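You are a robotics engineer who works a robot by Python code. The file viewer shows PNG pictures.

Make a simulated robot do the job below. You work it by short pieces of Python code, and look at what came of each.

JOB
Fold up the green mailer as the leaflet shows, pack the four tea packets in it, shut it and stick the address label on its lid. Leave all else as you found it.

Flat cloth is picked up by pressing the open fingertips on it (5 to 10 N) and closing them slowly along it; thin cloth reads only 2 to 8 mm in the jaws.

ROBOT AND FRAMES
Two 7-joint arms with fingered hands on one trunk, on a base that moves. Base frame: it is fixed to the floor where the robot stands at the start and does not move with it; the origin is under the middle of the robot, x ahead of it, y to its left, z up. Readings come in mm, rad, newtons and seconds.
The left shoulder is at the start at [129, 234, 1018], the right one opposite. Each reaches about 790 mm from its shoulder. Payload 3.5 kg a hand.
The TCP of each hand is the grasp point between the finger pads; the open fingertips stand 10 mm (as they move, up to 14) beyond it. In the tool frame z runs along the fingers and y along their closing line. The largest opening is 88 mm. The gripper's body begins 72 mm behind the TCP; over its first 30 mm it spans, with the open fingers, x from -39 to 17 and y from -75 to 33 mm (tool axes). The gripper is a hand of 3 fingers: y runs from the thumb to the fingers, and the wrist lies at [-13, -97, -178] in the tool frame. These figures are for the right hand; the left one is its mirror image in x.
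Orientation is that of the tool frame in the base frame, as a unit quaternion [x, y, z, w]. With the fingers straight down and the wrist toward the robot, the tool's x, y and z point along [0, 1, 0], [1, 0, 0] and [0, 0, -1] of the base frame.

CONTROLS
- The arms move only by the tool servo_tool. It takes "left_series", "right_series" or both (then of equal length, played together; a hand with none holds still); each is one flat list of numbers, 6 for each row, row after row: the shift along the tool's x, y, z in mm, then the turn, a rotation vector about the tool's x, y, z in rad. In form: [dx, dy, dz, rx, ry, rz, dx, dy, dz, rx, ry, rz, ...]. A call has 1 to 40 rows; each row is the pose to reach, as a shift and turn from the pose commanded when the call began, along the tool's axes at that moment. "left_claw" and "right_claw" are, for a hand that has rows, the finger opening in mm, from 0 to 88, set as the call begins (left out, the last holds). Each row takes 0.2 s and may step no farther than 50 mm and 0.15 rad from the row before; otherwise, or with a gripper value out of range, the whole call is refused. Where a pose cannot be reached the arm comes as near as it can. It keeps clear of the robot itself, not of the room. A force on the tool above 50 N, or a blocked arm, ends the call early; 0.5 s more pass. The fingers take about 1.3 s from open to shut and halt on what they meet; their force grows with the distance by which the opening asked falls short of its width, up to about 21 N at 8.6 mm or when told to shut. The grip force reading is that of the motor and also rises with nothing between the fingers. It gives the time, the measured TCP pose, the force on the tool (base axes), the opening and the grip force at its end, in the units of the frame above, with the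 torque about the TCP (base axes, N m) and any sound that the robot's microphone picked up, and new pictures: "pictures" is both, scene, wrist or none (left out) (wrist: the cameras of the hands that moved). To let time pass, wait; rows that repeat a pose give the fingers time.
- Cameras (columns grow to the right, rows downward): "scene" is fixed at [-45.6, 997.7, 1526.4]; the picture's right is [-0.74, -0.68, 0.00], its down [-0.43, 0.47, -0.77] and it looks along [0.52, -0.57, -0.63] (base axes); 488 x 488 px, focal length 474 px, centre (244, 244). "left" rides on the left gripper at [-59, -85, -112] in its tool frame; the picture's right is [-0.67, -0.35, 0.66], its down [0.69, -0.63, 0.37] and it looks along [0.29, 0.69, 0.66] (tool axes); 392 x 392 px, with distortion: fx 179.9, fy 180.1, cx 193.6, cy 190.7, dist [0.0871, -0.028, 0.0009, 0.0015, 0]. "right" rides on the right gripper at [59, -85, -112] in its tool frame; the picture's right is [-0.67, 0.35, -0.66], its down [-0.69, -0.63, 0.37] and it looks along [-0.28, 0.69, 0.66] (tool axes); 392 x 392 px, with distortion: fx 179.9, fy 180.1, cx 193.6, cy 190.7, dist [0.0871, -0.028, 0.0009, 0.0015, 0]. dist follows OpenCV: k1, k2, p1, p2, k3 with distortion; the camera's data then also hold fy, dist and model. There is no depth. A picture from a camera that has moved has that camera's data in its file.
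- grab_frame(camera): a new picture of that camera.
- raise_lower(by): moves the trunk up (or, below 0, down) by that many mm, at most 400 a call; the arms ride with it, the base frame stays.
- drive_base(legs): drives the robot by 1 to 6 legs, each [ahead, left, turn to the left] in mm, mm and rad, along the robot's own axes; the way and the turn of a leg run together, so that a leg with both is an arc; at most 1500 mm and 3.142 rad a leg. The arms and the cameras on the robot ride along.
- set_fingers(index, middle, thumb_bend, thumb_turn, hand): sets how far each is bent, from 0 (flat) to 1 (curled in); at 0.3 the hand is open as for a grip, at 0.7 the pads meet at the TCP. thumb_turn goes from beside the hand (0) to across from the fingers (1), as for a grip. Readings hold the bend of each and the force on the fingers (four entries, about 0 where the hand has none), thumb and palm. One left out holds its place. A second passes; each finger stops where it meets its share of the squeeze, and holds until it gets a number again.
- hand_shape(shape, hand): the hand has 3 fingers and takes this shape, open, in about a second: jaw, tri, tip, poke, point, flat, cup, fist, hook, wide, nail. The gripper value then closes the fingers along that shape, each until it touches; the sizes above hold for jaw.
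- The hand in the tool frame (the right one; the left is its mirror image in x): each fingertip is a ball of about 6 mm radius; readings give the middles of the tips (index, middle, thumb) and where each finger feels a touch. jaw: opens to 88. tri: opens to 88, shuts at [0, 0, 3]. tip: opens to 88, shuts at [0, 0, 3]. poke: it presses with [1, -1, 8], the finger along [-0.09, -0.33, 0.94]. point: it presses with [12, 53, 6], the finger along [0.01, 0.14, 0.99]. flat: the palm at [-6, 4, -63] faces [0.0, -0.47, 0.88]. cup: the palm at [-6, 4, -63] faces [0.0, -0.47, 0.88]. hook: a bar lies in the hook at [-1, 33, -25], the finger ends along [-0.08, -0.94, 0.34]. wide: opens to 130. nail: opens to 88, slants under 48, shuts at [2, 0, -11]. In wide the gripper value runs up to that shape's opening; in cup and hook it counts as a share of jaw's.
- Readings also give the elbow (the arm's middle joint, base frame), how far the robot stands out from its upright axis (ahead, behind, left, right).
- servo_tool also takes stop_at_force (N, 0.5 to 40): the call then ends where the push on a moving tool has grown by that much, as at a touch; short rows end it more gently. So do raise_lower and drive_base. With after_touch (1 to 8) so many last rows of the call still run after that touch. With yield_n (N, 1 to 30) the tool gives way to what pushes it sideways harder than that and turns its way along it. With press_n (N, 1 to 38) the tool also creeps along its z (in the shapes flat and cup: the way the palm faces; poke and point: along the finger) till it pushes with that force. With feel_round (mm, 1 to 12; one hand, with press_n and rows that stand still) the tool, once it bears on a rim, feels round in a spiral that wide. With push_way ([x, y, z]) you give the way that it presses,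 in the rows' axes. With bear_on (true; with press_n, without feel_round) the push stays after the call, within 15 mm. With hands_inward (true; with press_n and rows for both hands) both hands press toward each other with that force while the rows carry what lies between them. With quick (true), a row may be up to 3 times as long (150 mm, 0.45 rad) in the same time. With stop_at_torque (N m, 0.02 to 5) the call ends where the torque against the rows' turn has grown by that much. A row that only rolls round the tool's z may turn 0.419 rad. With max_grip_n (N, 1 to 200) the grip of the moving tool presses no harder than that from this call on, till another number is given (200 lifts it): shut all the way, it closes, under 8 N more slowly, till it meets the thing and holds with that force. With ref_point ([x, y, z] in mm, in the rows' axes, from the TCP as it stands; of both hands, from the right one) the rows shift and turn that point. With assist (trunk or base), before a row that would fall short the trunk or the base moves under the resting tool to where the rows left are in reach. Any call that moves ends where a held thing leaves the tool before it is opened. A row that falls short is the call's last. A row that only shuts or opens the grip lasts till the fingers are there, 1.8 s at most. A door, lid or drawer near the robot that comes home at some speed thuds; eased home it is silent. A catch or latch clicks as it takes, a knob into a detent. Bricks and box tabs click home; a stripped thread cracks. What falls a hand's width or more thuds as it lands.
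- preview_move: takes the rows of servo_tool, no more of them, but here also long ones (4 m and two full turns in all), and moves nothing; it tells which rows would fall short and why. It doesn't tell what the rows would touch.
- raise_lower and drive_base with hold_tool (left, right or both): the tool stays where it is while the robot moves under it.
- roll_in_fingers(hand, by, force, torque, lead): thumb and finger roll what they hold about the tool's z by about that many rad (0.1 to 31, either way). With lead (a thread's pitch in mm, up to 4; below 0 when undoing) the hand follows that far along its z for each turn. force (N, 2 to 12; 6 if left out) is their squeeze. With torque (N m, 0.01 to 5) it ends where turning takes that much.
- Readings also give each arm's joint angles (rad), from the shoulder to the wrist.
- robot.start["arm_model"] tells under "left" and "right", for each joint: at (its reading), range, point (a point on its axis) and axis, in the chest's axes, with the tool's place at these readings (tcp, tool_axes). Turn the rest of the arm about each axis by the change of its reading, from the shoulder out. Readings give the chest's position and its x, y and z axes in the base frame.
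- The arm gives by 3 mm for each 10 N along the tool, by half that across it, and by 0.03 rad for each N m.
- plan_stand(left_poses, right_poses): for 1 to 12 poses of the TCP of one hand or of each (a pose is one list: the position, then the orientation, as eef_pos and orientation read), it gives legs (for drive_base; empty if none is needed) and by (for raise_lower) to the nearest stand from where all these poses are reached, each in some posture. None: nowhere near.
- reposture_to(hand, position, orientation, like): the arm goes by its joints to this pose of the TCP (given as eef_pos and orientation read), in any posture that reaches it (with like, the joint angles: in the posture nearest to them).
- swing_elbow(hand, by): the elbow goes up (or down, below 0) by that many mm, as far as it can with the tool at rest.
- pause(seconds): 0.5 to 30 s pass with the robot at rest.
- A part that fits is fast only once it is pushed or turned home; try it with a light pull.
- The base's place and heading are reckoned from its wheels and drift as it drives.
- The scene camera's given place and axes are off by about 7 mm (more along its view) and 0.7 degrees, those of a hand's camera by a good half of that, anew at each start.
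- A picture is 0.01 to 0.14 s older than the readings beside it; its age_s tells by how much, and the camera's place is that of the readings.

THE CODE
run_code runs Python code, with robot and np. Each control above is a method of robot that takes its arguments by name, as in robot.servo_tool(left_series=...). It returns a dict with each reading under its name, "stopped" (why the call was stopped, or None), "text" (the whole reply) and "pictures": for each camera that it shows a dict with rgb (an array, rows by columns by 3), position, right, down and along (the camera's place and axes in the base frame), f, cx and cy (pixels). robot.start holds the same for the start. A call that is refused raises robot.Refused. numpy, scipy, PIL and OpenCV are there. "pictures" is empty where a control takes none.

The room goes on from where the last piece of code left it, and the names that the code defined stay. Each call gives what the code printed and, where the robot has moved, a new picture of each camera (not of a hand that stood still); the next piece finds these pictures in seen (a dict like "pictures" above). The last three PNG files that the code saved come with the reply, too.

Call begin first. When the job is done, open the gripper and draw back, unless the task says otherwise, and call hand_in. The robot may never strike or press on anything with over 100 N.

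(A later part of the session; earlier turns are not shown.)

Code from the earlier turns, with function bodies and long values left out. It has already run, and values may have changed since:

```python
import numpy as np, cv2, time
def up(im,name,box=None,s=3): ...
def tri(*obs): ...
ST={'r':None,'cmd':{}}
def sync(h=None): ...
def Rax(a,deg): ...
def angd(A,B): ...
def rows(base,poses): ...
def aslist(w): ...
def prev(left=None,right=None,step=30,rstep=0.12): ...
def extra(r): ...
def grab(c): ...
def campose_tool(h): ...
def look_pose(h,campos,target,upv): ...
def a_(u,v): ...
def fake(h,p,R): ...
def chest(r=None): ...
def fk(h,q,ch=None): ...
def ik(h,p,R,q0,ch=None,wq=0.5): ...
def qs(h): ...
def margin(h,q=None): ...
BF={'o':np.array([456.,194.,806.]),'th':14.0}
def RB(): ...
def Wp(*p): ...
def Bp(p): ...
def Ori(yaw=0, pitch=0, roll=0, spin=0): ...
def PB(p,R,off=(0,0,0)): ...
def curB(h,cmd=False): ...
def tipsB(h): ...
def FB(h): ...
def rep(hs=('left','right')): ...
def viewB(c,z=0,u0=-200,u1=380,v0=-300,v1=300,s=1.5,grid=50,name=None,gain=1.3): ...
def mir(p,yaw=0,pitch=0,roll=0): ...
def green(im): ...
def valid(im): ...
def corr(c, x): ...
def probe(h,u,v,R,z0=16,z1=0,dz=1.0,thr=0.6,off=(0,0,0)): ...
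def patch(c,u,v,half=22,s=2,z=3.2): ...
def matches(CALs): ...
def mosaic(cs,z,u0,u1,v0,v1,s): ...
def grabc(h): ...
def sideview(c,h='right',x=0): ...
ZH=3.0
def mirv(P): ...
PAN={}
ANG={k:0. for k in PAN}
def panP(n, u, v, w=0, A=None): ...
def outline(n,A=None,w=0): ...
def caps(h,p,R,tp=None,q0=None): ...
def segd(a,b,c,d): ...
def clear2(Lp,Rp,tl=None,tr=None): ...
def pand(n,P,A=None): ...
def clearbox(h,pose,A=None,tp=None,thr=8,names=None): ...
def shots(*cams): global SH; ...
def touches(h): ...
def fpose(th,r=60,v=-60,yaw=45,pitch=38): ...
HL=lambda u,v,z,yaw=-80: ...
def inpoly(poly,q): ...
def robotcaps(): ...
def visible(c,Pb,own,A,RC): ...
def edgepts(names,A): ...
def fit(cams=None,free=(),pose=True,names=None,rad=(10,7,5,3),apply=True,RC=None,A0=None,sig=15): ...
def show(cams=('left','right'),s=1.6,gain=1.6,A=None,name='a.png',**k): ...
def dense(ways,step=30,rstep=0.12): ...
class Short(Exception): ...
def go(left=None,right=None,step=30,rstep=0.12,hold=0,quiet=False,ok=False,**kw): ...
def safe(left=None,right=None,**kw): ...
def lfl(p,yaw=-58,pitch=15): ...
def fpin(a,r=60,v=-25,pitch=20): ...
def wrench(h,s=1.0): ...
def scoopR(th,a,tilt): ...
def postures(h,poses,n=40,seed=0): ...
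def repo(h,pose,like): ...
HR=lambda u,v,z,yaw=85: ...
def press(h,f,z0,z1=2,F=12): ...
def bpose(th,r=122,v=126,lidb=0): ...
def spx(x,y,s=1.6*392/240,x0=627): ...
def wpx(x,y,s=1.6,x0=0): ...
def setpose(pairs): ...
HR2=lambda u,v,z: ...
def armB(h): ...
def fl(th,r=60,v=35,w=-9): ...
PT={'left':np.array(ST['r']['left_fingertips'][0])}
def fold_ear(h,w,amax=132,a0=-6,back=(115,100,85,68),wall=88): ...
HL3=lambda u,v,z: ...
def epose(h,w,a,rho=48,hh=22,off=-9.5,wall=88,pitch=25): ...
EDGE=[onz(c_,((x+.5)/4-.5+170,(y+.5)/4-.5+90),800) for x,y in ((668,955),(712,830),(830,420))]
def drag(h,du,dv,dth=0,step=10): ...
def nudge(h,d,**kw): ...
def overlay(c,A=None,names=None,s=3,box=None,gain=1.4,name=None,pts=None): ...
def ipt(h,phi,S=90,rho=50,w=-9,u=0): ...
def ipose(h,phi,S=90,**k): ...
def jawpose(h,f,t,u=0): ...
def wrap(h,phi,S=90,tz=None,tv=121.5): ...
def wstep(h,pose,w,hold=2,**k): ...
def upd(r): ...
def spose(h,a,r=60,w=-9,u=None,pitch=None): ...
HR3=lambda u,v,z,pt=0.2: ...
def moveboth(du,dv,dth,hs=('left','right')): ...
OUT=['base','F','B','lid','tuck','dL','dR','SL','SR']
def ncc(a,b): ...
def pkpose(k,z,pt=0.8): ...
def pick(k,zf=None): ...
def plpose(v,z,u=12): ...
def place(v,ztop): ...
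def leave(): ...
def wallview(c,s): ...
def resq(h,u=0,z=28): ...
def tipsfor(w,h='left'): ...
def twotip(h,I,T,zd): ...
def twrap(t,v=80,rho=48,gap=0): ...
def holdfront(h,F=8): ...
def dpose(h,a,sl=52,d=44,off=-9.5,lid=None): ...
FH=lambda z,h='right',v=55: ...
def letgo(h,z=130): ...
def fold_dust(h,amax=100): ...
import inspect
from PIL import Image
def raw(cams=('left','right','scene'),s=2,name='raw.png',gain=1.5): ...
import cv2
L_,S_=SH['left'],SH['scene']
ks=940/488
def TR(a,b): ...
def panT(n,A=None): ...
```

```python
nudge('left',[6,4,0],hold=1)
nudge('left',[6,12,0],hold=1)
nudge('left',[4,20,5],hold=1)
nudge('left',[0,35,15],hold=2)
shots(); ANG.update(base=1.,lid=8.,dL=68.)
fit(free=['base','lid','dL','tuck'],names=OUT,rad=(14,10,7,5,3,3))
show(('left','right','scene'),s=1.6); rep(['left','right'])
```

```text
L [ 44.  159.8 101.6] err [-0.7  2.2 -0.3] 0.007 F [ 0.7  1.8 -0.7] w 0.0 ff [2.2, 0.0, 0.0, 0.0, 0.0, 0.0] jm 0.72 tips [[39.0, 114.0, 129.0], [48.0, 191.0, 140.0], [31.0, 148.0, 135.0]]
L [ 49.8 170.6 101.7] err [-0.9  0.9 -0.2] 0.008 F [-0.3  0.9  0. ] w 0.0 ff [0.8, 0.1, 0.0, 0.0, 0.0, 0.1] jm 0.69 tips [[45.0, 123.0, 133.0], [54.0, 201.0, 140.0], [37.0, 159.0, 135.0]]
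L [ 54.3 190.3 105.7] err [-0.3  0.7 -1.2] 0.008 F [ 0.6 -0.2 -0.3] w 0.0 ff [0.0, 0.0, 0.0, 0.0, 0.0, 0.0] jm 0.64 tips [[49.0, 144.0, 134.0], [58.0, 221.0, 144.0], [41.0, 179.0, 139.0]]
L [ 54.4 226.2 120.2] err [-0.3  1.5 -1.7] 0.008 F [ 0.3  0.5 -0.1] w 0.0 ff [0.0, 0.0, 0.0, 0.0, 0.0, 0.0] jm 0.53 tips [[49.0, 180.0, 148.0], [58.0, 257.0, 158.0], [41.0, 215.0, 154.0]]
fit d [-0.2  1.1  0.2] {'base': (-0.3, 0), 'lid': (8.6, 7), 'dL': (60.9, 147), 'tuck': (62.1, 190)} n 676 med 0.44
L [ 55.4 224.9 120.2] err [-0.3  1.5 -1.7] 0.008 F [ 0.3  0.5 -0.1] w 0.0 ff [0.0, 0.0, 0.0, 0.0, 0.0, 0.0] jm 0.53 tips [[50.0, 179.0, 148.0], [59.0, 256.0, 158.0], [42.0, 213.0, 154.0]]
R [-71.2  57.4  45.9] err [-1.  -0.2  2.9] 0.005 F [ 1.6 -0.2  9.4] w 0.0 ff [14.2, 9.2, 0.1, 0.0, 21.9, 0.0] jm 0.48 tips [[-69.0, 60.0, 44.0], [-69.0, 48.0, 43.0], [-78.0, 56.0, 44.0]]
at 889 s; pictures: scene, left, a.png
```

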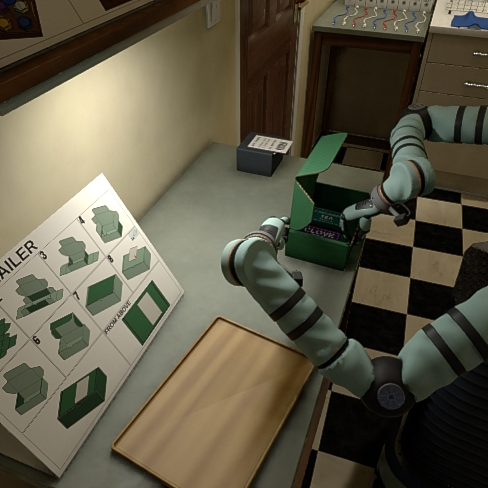

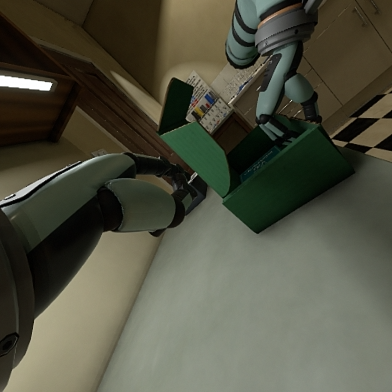

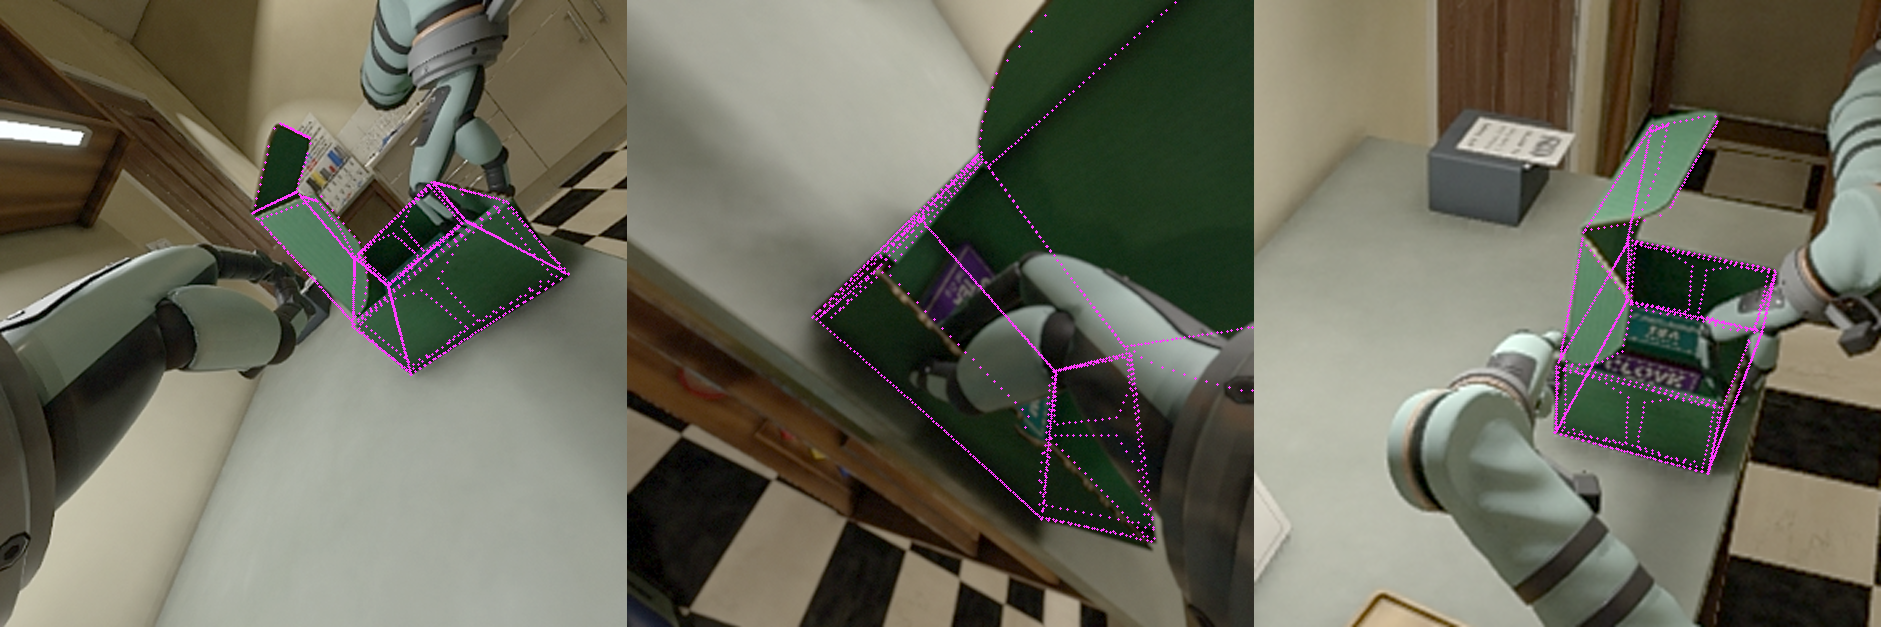

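```python
ANG['base']=0.
def chk(h,way,tp=None,thr=10,A=None,n=6):
    P=[ST['cmd'][h]]+aslist(way); worst={}
    q=qs(h); jm=9; em=0
    d=dense({h:aslist(way)},20,0.1)[h]
    for ps in d:
        for a,b,c in clearbox(h,ps,A,tp,thr): worst[(a,b)]=min(c,worst.get((a,b),99))
        q,e1,e2=ik(h,*ps,q); jm=min(jm,margin(h,q).min()); em=max(em,e1)
    print(h,'box',worst,'jm %.2f ik %.1f'%(jm,em),'n',len(d))
    return d
letgo('right')
rep(['right'])
wR=[PB((-95,-60,160),Ori(15,5)),PB((-60,-230,170),Ori(70,25)),PB((60,-260,140),Ori(92,36))]
chk('right',wR); print(prev(right=wR))
print([ (Bp(dpose('right',-4,d=88,off=-22)[0]).round())])
```

```text
R [-71.4  57.1 128.9] err [-1.2 -0.5 -1.1] 0.004 F [0.9 0.  0.2] w 29.7 ff [0.0, 0.0, 0.0, 0.0, 0.0, 0.0] jm 0.46 tips [[-51.0, 62.0, 124.0], [-50.0, 48.0, 125.0], [-93.0, 57.0, 127.0]]
right box {} jm 0.00 ik 0.0 n 25
every row is in reach
right fingertips at the last pose, as now bent (base frame): [[561.0, -22.0, 948.0], [574.0, -17.0, 949.0], [579.0, -53.0, 925.0]]
[array([ 120., -227.,   94.])]
at 893 s; pictures: scene, right
```

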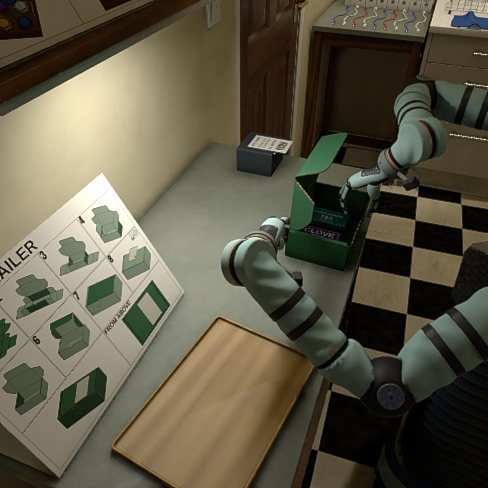

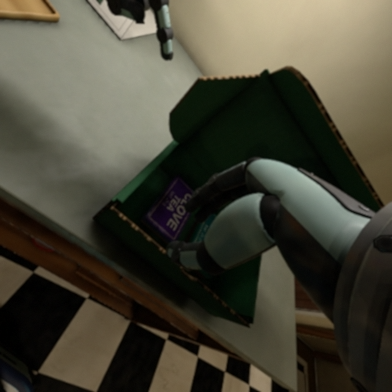

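```python
safe(right=wR,step=25)
upd(robot.hand_shape('point','right')); sync('right')
wL=[PB((0,230,190),Ori(-70,25)),PB((-95,150,190),Ori(-30,10)),PB((-95,20,160),Ori(-5,0)),FH(130,'left')]
upd(robot.hand_shape('jaw','left')); sync('left')
go(left=ST['cmd']['left'],left_claw=30,hold=4,quiet=True)
chk('left',wL); print(prev(left=wL))
```

```text
R [  59.9 -262.6  139.7] err [-0.1 -2.6 -0.3] 0.005 F [-0.7  0.5 -0.1] w 29.7 ff [0.0, 0.0, 0.1, 0.0, 0.0, 0.0] jm -0.03 tips [[54.0, -243.0, 148.0], [68.0, -243.0, 150.0], [61.0, -279.0, 124.0]]
Traceback (most recent call last):
  File "code108", line 2, in <module>
    upd(robot.hand_shape('point','right')); sync('right')
        ~~~~~~~~~~~~~~~~^^^^^^^^^^^^^^^^^
TypeError: Robot.__getattr__.<locals>.call() takes 0 positional arguments but 2 were given
at 897 s; pictures: scene, right
```

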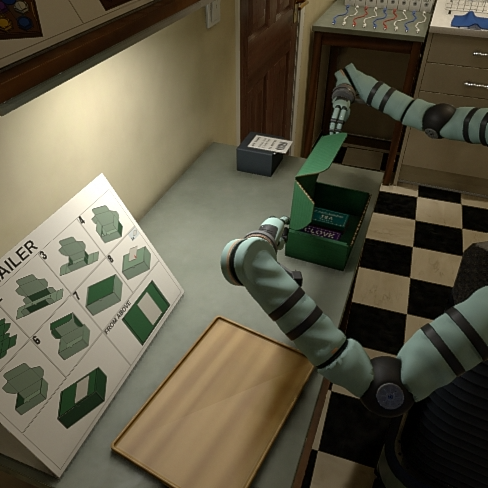

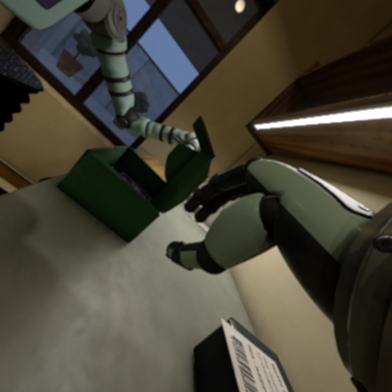

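```python
def shape(h,s): upd(robot.hand_shape(shape=s,hand=h))
shape('right','point')
print(qs('right'),margin('right',qs('right'))); print(qs('left'),margin('left',qs('left')))
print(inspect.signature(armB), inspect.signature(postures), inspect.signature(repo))
print(armB('right'), armB('left'))
ANG_=dict(ANG)
w=[dpose('right',-4,d=88,off=-22,lid=ANG['lid']),dpose('right',-4,off=-20,lid=ANG['lid'])]+[dpose('right',a,lid=ANG['lid']) for a in (0,30,60,100)]
chk('right',w); print(prev(right=w))
```

```text
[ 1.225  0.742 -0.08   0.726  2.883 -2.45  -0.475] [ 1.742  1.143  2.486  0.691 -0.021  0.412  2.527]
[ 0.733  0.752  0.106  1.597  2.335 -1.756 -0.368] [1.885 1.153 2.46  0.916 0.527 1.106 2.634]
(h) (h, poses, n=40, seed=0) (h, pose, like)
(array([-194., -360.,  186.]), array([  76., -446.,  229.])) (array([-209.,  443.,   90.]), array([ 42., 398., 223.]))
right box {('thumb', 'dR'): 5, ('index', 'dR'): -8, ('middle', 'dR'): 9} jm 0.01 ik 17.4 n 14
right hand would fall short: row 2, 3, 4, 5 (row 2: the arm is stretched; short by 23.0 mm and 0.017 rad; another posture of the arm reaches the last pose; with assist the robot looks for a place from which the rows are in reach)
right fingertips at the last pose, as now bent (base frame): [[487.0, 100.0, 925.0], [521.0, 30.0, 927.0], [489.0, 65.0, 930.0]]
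at 899 s; pictures: scene, right
```

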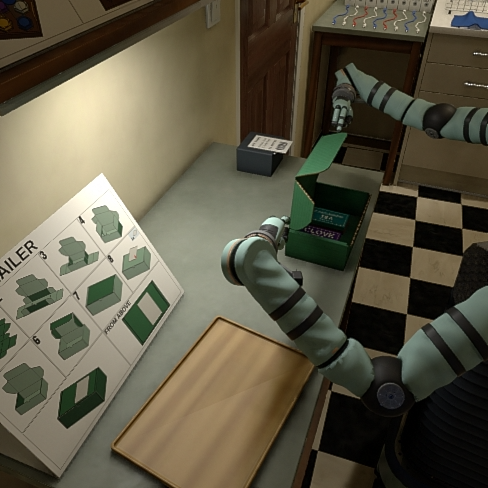

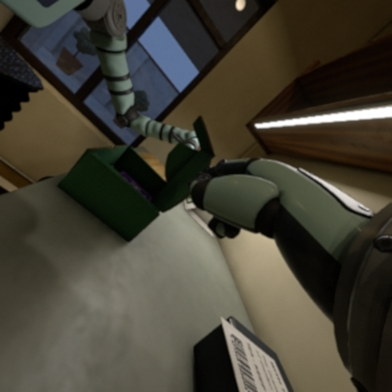

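```python
for h in ('left','right'):
    pts=fk(h,qs(h))[2]; print(h,Bp(np.array(pts)).round())
r=ST['r']; print({k:v for k,v in r.items() if any(s in k for s in ('base','stand','chest','trunk'))})
print(PT)
print(Bp(np.array(EDGE)).round())
def dpose2(h,a,sl=52,d=44,off=-9.5,lid=None,yaw=90,pitch=35):
    s=1 if h=='left' else -1; n='d'+('L' if s>0 else 'R')
    A=dict(ANG,**{n:a}); 
    if lid is not None: A['lid']=lid
    return PB(panP(n,143.6+sl,s*(101.6+d),off,A),Ori(-s*yaw,pitch),PT[h])
for yaw,pitch in ((96,38),(85,30),(75,30),(80,20),(90,20)):
    w=[dpose2('right',-4,d=88,off=-22,yaw=yaw,pitch=pitch),dpose2('right',-4,off=-20,yaw=yaw,pitch=pitch)]
    print(yaw,pitch); chk('right',w)
```

```text
left [[-412.  215.  265.]
 [-391.  279.  267.]
 [-344.  330.  209.]
 [-209.  443.   90.]
 [-118.  440.  121.]
 [  42.  398.  223.]
 [  49.  347.  203.]]
right [[-447. -129.  265.]
 [-432. -195.  273.]
 [-366. -247.  240.]
 [-194. -360.  186.]
 [-107. -399.  184.]
 [  76. -446.  229.]
 [  75. -394.  213.]]
{'trunk travel left (down, up)': [-156.0, 298.0], 'stands out': [695.0, 248.0, 489.0, 493.0], 'chest position': [-24.0, 74.6, 1073.3], 'chest axes': [[0.9425, 0.2356, -0.2369], [-0.2425, 0.9702, -0.0001], [0.2298, 0.0575, 0.9715]]}
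{'left': array([-11.8,  52.9,  -0.1]), 'right': array([12.4, 52.6, -1. ])}
[[ -99.  283.    0.]
 [ -99.  188.    0.]
 [ -82. -234.    0.]]
96 38
right box {} jm 0.02 ik 17.4 n 7
85 30
right box {} jm 0.10 ik 0.0 n 7
75 30
right box {('thumb', 'dR'): 8} jm 0.16 ik 0.0 n 7
80 20
right box {} jm 0.15 ik 0.0 n 7
90 20
right box {} jm 0.10 ik 0.0 n 7
at 899 s; pictures: none, as the robot has not moved
```

```python
shape('left','jaw')
go(left=ST['cmd']['left'],left_claw=30,hold=4,quiet=True)
wL=[PB((0,230,190),Ori(-70,25)),PB((-95,150,190),Ori(-30,10)),PB((-95,20,160),Ori(-5,0)),FH(130,'left')]
chk('left',wL); print(prev(left=wL+[FH(48,'left')]))
```

```text
left box {} jm 0.00 ik 13.0 n 25
left hand would fall short: row 9, 10, 11, 12, 13, 14 (row 9: joint 4 at its end (1 is at the shoulder); short by 14.0 mm and 0.087 rad; another posture of the arm reaches the last pose; with assist the robot looks for a place from which the rows are in reach)
left fingertips at the last pose, as now bent (base frame): [[398.0, 114.0, 842.0], [393.0, 127.0, 842.0], [356.0, 104.0, 844.0]]
at 902 s; pictures: scene, left
```

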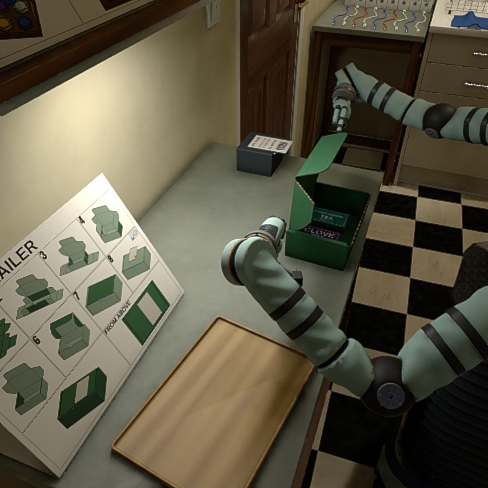

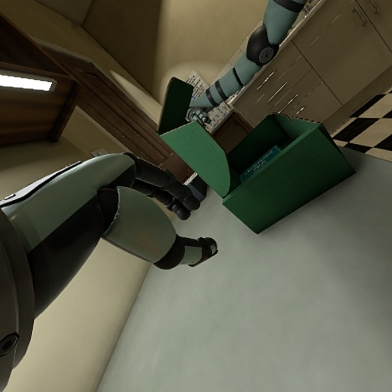

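```python
wL=[PB((-20,220,150),Ori(-75,22)),PB((-80,120,150),Ori(-60,10)),PB((-80,10,145),Ori(-30,0)),PB((-75,-50,135),Ori(-8,-2)),FH(130,'left')]
chk('left',wL); print(prev(left=wL+[FH(48,'left')]))
```

```text
left box {} jm 0.09 ik 0.0 n 23
every row is in reach
left fingertips at the last pose, as now bent (base frame): [[398.0, 114.0, 842.0], [393.0, 127.0, 842.0], [356.0, 104.0, 844.0]]
at 902 s; pictures: scene
```

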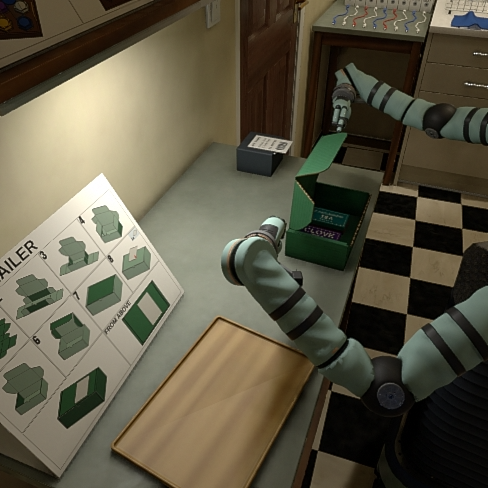

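```python
safe(left=wL,step=25,hold=1)
shots(); fit(free=['lid','dL','dR','tuck','F'],names=OUT,rad=(10,7,5,3,3))
show(('left','right','scene'),s=1.6); print(BF)
```

```text
L [-74.2 -54.4 126.3] err [-0.7  0.6 -3.7] 0.009 F [-0.1 -1.5 -0.2] w 31.0 ff [0.1, 0.1, 0.1, 0.0, 0.0, 0.1] jm 0.29 tips [[-53.0, -60.0, 122.0], [-54.0, -46.0, 122.0], [-96.0, -54.0, 125.0]]
fit d [ 1.3 -0.2  0.1] {'lid': (8.3, 5), 'dL': (64.0, 59), 'dR': (2.7, 39), 'tuck': (63.1, 128), 'F': (87.2, 134)} n 515 med 0.38
{'o': array([429.998, 187.959, 800.   ]), 'th': np.float64(19.94239864628813)}
at 907 s; pictures: scene, left, a.png
```

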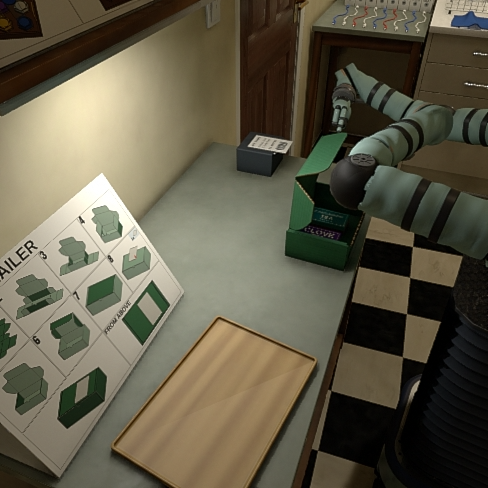

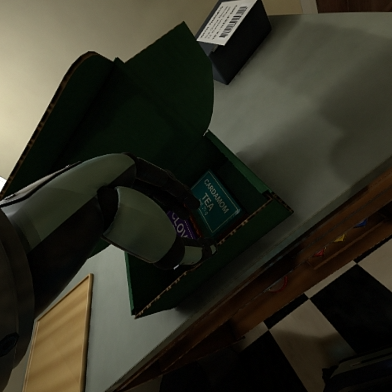

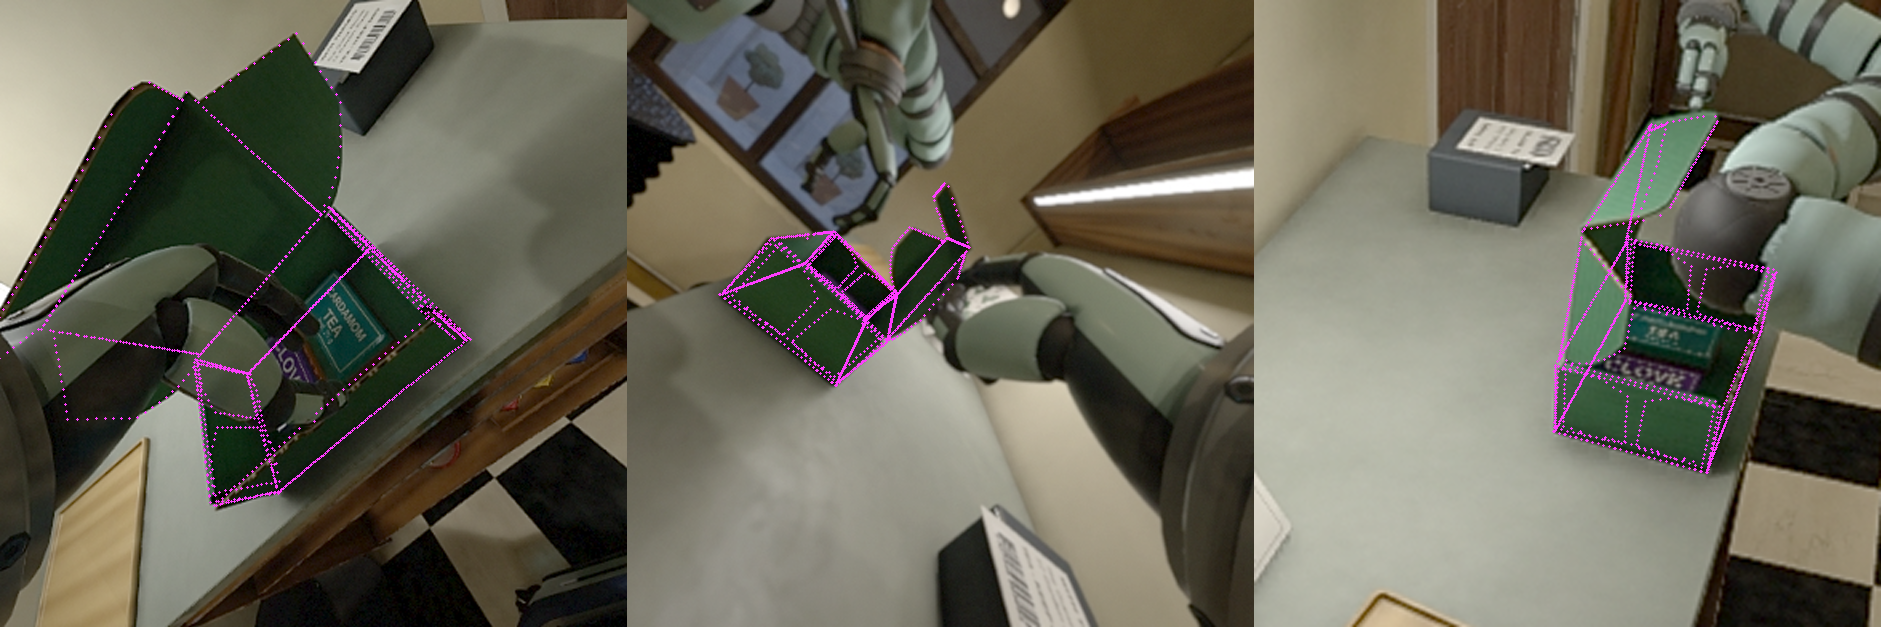

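```python
holdfront('left')
DP=lambda a,**k: dpose2('right',a,**dict(dict(sl=52,d=48,yaw=np.interp(a,[0,100],[85,82]),pitch=30),**k))
w=[PB((105,-262,125),Ori(86,30)),DP(-4,d=88,off=-22),DP(-4,off=-20)]
chk('right',w); safe(right=w,step=20,quiet=True)
for a in (0,15,30,45):
    safe(right=DP(a,lid=np.interp(a,[0,30],[8,4])),quiet=True,hold=1,step=10); print(a,ST['r']['right_finger forces'][:5],touches('right'),FB('left').round(1))
shots(); ANG['dR']=40; fit(free=['base','lid','dR'],names=OUT,rad=(14,10,7,5,3,3))
show(('left','right','scene'),s=1.6); rep(['left','right'])
```

```text
{'index': [-76.0, -59.2, 40.2], 'middle': [-75.6, -44.9, 42.3], 'thumb': [-79.3, -53.5, 44.3]}
L [-74.7 -53.9  43.5] err [-1.2  1.1 -0.5] 0.009 F [2.8 0.1 9.9] w 0.0 ff [16.6, 5.4, 0.1, 0.1, 18.9, 0.1] jm 0.32 tips [[-73.0, -59.0, 40.0], [-72.0, -45.0, 42.0], [-82.0, -54.0, 41.0]]
right box {} jm 0.13 ik 1.9 n 8
right hand would fall short: row 2 (row 2: the arm is stretched; short by 8.0 mm and 0.017 rad; another posture of the arm reaches the last pose; with assist the robot looks for a place from which the rows are in reach)
right fingertips at the last pose, as now bent (base frame): [[567.0, 80.0, 929.0], [606.0, 12.0, 942.0], [573.0, 46.0, 936.0]]
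Traceback (most recent call last):
  File "code114", line 4, in <module>
    chk('right',w); safe(right=w,step=20,quiet=True)
                    ~~~~^^^^^^^^^^^^^^^^^^^^^^^^^^^^
  File "code31", line 24, in safe
    if 'every row' not in t: print(t); raise Short('preview')
                                       ^^^^^^^^^^^^^^^^^^^^^^
Short: preview
at 914 s; pictures: scene, left
```

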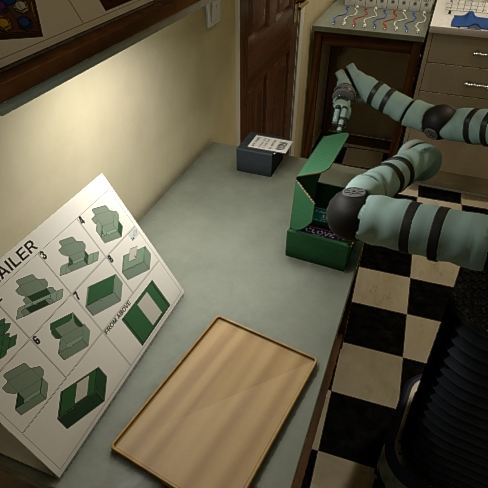

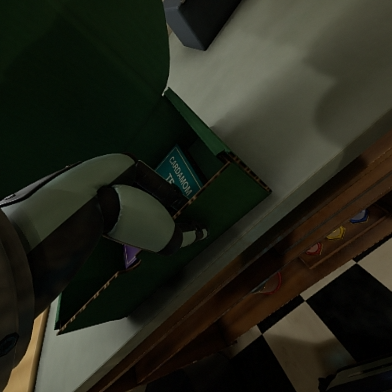

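```python
w=[DP(-4,d=88,off=-22,yaw=83),DP(-4,off=-20)]
chk('right',w); safe(right=w,step=20,quiet=True)
for a in (0,15,30,45):
    safe(right=DP(a,lid=np.interp(a,[0,30],[8,4])),quiet=True,hold=1,step=10); print(a,ST['r']['right_finger forces'][:5],touches('right'),FB('left').round(1))
shots(); ANG['dR']=40; fit(free=['base','lid','dR'],names=OUT,rad=(14,10,7,5,3,3))
show(('left','right','scene'),s=1.6); rep(['left','right'])
```

```text
right box {} jm 0.15 ik 0.0 n 7
0 [0.0, 0.0, 0.1, 0.0, 0.0] {} [ 1.6 -1.   8. ]
15 [0.1, 0.0, 0.1, 0.0, 0.0] {} [2.9 0.7 8.1]
30 [1.2, 0.0, 0.0, 0.0, 0.0] {'index': [51.2, -148.9, 127.5]} [ 1.9 -0.   8.2]
45 [2.5, 0.0, 0.0, 0.0, 0.1] {'index': [41.6, -136.2, 125.5]} [-1.6  1.1  8.2]
fit d [-2.9 -0.9 -0.9] {'base': (2.6, 0), 'lid': (13.2, 3), 'dR': (34.9, 28)} n 404 med 0.36
L [-71.3 -54.1  43.3] err [-1.5  1.1 -0.7] 0.007 F [-1.6  1.1  8.2] w 0.0 ff [16.2, 4.4, 0.1, 0.0, 20.0, 0.0] jm 0.32 tips [[-71.0, -59.0, 40.0], [-70.0, -45.0, 41.0], [-79.0, -55.0, 41.0]]
R [  57.7 -187.7  100.1] err [-1.2 -1.1 -0.8] 0.005 F [ 2.8 -0.5  1.1] w 80.6 ff [2.5, 0.0, 0.0, 0.0, 0.1, 0.1] jm 0.46 tips [[51.0, -140.0, 127.0], [63.0, -218.0, 139.0], [43.0, -175.0, 133.0]]
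at 920 s; pictures: scene, right, a.png
```

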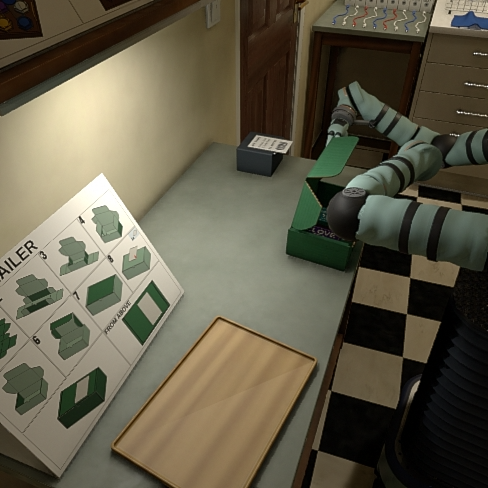

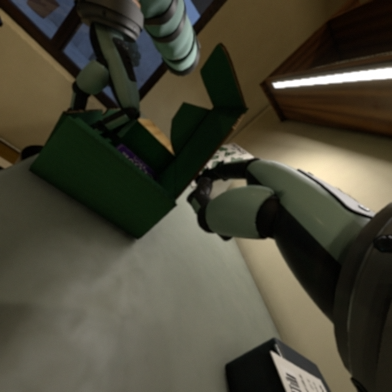

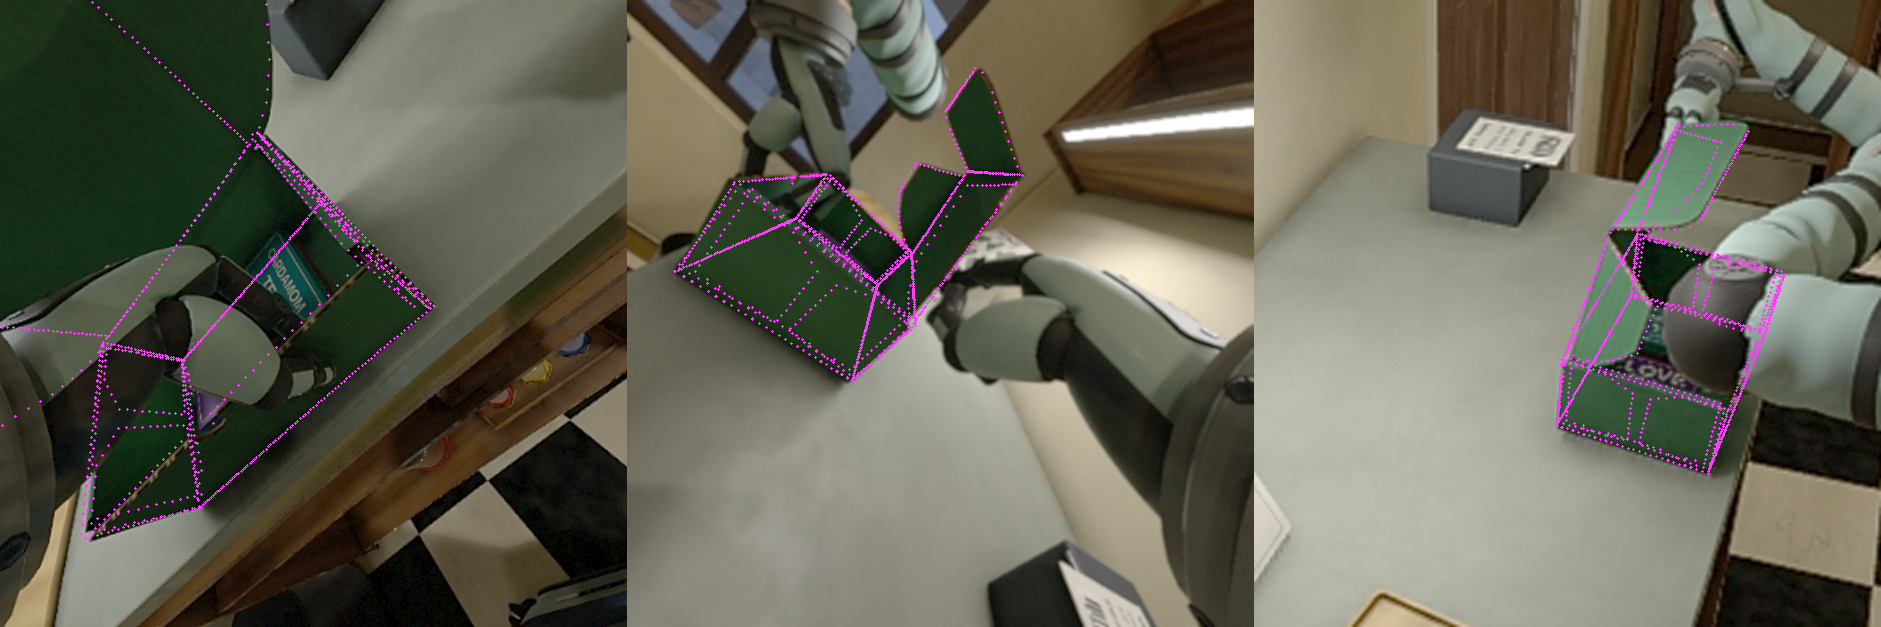

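```python
for k in range(4):
    nudge('right',[-1.5,6,0],quiet=True,hold=1); print(tipsB('right')[0].round(),ST['r']['right_finger forces'][:2],touches('right'),FB('right').round(1),FB('left').round(1))
shots(); ANG['dR']=60; fit(free=['base','lid','dR'],names=OUT,rad=(14,10,7,5,3,3))
show(('left','right','scene'),s=1.6); rep(['left','right'])
```

```text
[  50. -137.  126.] [3.6, 0.0] {'index': [47.4, -130.7, 125.0]} [ 3.6 -2.   0.9] [-1.4  1.4  7.2]
[  48. -131.  127.] [4.2, 0.0] {'index': [43.7, -125.0, 126.9]} [ 4.  -3.3  1.4] [-2.5  0.3  6.6]
[  47. -122.  128.] [4.4, 0.0] {'index': [44.4, -117.1, 126.8]} [ 4.3 -2.8  1.6] [-2.4  1.1  7.2]
[  46. -117.  128.] [5.6, 0.0] {'index': [42.5, -109.8, 126.7]} [ 3.8 -3.5  2.3] [-2.4  0.8  6.8]
fit d [-0.6 -0.1 -0. ] {'base': (5.4, 0), 'lid': (19.5, 8), 'dR': (37.9, 77)} n 658 med 0.56
L [-70.9 -54.2  43. ] err [-1.8  0.9 -1. ] 0.011 F [-2.4  0.8  6.8] w 0.0 ff [15.6, 3.2, 0.0, 0.0, 20.2, 0.0] jm 0.32 tips [[-70.0, -59.0, 40.0], [-69.0, -45.0, 41.0], [-80.0, -54.0, 41.0]]
R [  53.1 -163.3  101.2] err [-0.5 -0.9  0.3] 0.007 F [ 3.8 -3.5  2.3] w 0.0 ff [5.6, 0.0, 0.1, 0.0, 0.0, 0.0] jm 0.51 tips [[46.0, -117.0, 128.0], [58.0, -194.0, 140.0], [39.0, -151.0, 135.0]]
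at 923 s; pictures: scene, right, a.png
```

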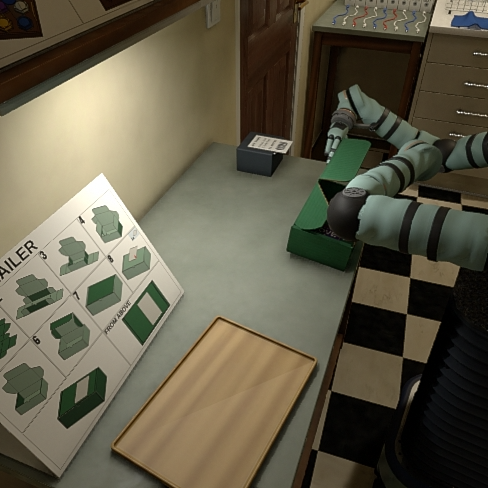

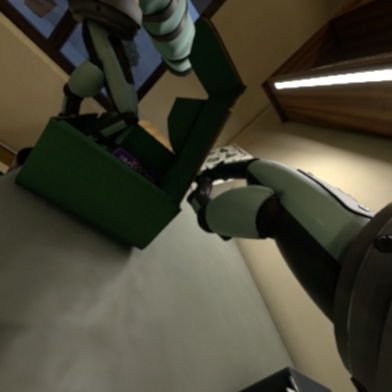

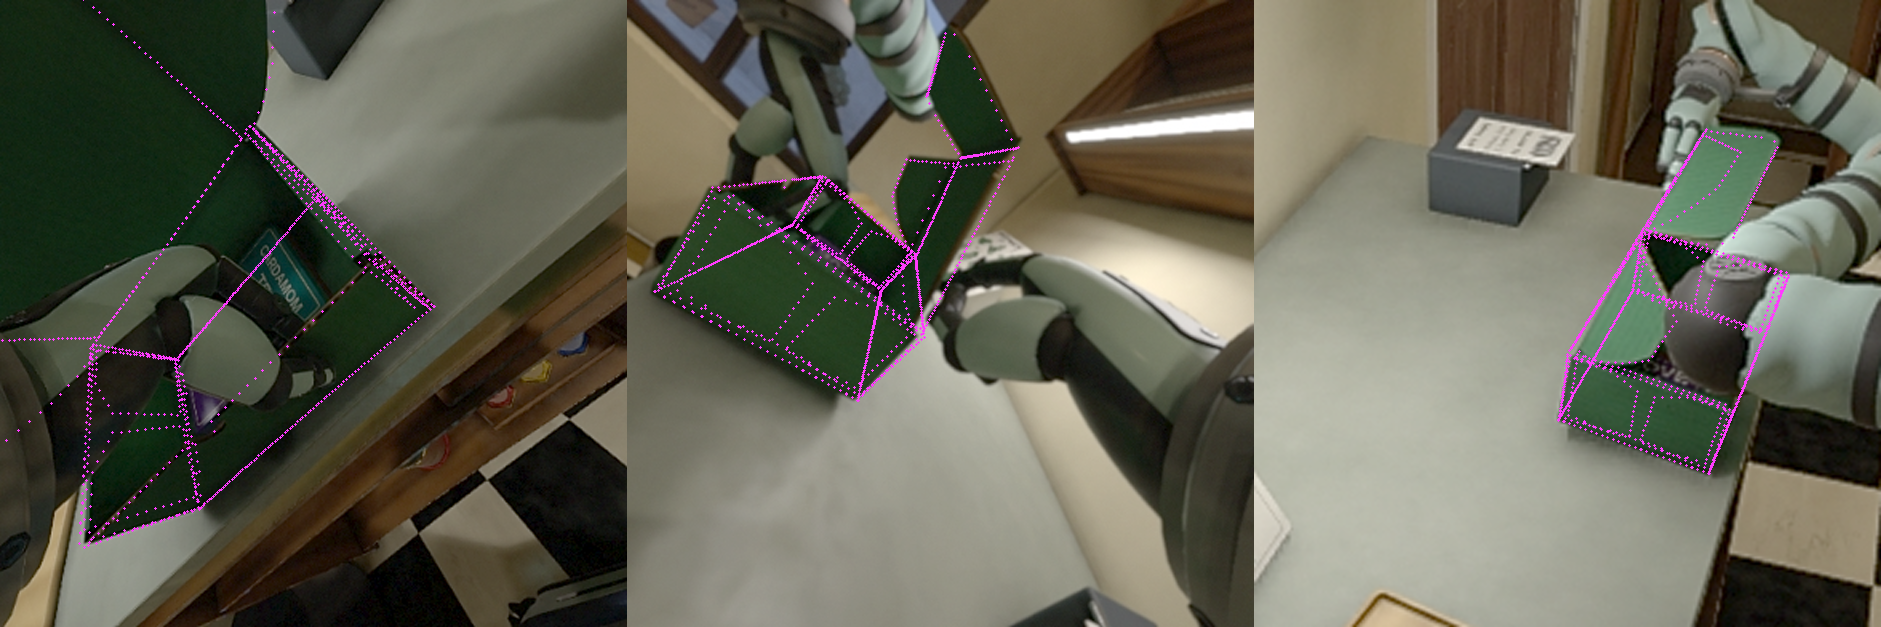

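```python
nudge('right',[8,-8,0],quiet=True,hold=1); nudge('right',[12,-14,0],quiet=True,hold=1); nudge('right',[10,-22,4],quiet=True,hold=2)
shots(); ANG.update(base=0,lid=12,dR=25); fit(free=['base','lid','dR','dL'],names=OUT,rad=(14,10,7,5,3,3))
show(('left','right','scene'),s=1.6); rep(['left','right'])
```

```text
fit d [ 0.6  0.3 -0.1] {'base': (0.4, 0), 'lid': (8.3, 3), 'dR': (32.2, 21), 'dL': (65.1, 59)} n 406 med 0.39
L [-71.9 -54.3  43.9] err [-2.3  1.2 -0.1] 0.008 F [1.4 0.7 7.5] w 0.0 ff [17.1, 3.3, 0.1, 0.0, 18.5, 0.0] jm 0.32 tips [[-71.0, -59.0, 41.0], [-70.0, -45.0, 42.0], [-80.0, -54.0, 43.0]]
R [  82.9 -208.1  104.1] err [-0.5 -1.5 -0.8] 0.007 F [-0.5 -0.   0.8] w 80.7 ff [0.0, 0.0, 0.1, 0.0, 0.1, 0.0] jm 0.43 tips [[76.0, -162.0, 131.0], [88.0, -238.0, 143.0], [69.0, -196.0, 137.0]]
at 926 s; pictures: scene, right, a.png
```

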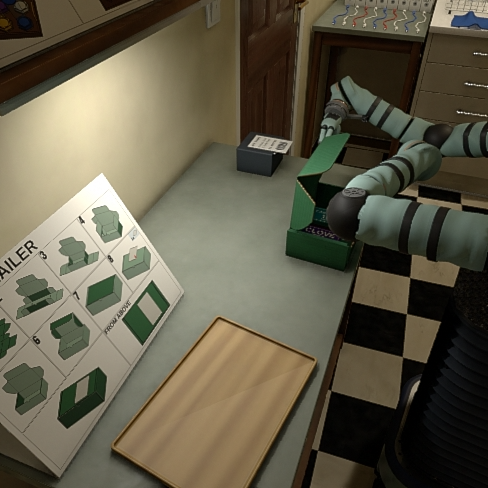

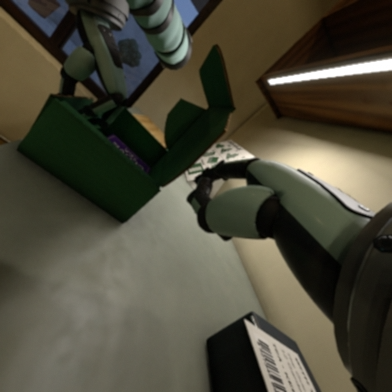

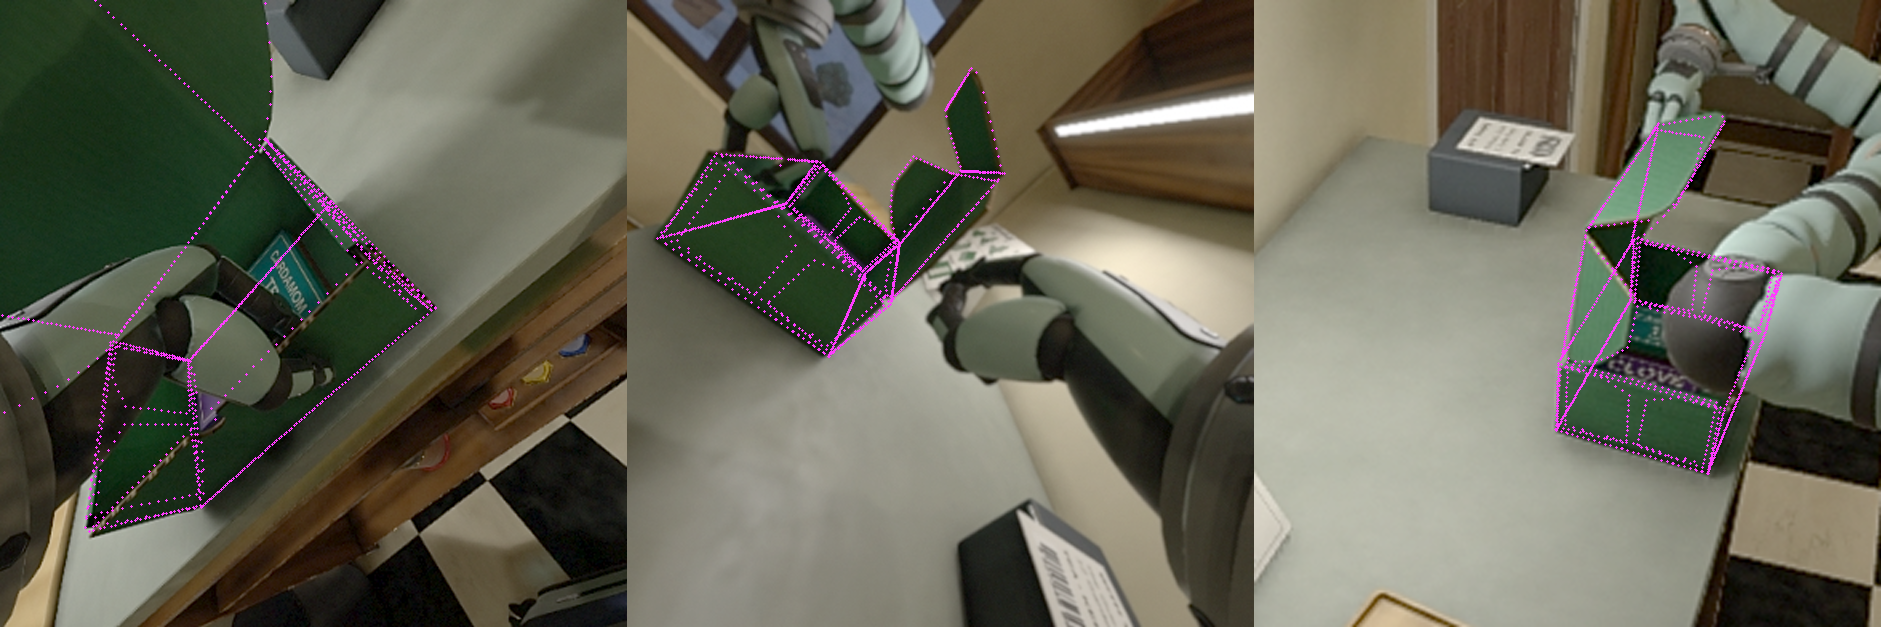

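```python
ANG['base']=0
def DP(a,sl=60,d=55,off=-9.5,lid=None,base=0,yaw=82,pitch=30,h='right'):
    s=1 if h=='left' else -1; n='d'+('L' if s>0 else 'R')
    A=dict(ANG,**{n:a}); A['base']=base
    if lid is not None: A['lid']=lid
    return PB(panP(n,143.6+sl,s*(101.6+d),off,A),Ori(-s*yaw,pitch),PT[h])
for a,l,b in ((22,8.3,0),(35,10,1),(48,12,2),(60,12,2),(72,11,1.5),(84,10,1),(96,9,0)):
    safe(right=DP(a,lid=l,base=b),quiet=True,hold=1,step=10); print(a,tipsB('right')[0].round(),ST['r']['right_finger forces'][:2],touches('right'),FB('right').round(1),FB('left').round(1))
    if max(ST['r']['right_finger forces'])>5: break
shots(); ANG.update(dR=a-5,lid=11,base=1); fit(free=['base','lid','dR'],names=OUT,rad=(14,10,7,5,3,3))
show(('left','right','scene'),s=1.6); rep(['left','right'])
```

```text
22 [  56. -157.  133.] [1.0, 0.0] {'index': [51.5, -157.2, 132.4]} [ 1.5 -1.5 -0.1] [ 1.1 -0.1  7.9]
35 [  41. -152.  133.] [2.3, 0.1] {'index': [38.0, -147.3, 131.9]} [ 2.1 -2.1  0.5] [-1.6  0.9  7.5]
48 [  26. -146.  132.] [1.9, 0.0] {'index': [23.5, -138.7, 131.5]} [ 2.  -0.1 -0.5] [-2.1  0.2  8. ]
60 [  18. -137.  131.] [2.1, 0.0] {'index': [14.9, -130.1, 129.9]} [ 1.6 -1.1 -0.2] [-1.9  1.1  6.7]
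72 [  11. -129.  130.] [1.7, 0.0] {'index': [8.9, -121.2, 130.0]} [ 1.8 -0.9  0. ] [ 0.5 -0.3  7. ]
84 [  10. -118.  128.] [1.8, 0.0] {'index': [7.4, -111.0, 128.4]} [ 0.5 -2.3 -0.7] [1.1 0.5 7.2]
96 [  11. -107.  127.] [1.8, 0.1] {'index': [15.8, -99.8, 127.7]} [ 0.8 -1.4  0. ] [1.5 0.7 7.6]
fit d [-0.7 -0.2 -0.1] {'base': (0.2, 0), 'lid': (11.2, 5), 'dR': (87.1, 78)} n 725 med 0.50
L [-70.1 -55.   43.6] err [-1.3  0.5 -0.4] 0.007 F [1.5 0.7 7.6] w 0.0 ff [17.4, 3.1, 0.0, 0.0, 17.7, 0.0] jm 0.32 tips [[-70.0, -60.0, 40.0], [-68.0, -45.0, 42.0], [-80.0, -55.0, 42.0]]
R [  18.3 -152.8  102.3] err [-1.  -1.4 -0.9] 0.002 F [ 0.8 -1.4  0. ] w 80.7 ff [1.8, 0.1, 0.0, 0.0, 0.1, 0.1] jm 0.57 tips [[12.0, -106.0, 127.0], [22.0, -183.0, 141.0], [4.0, -140.0, 136.0]]
at 932 s; pictures: scene, right, a.png
```

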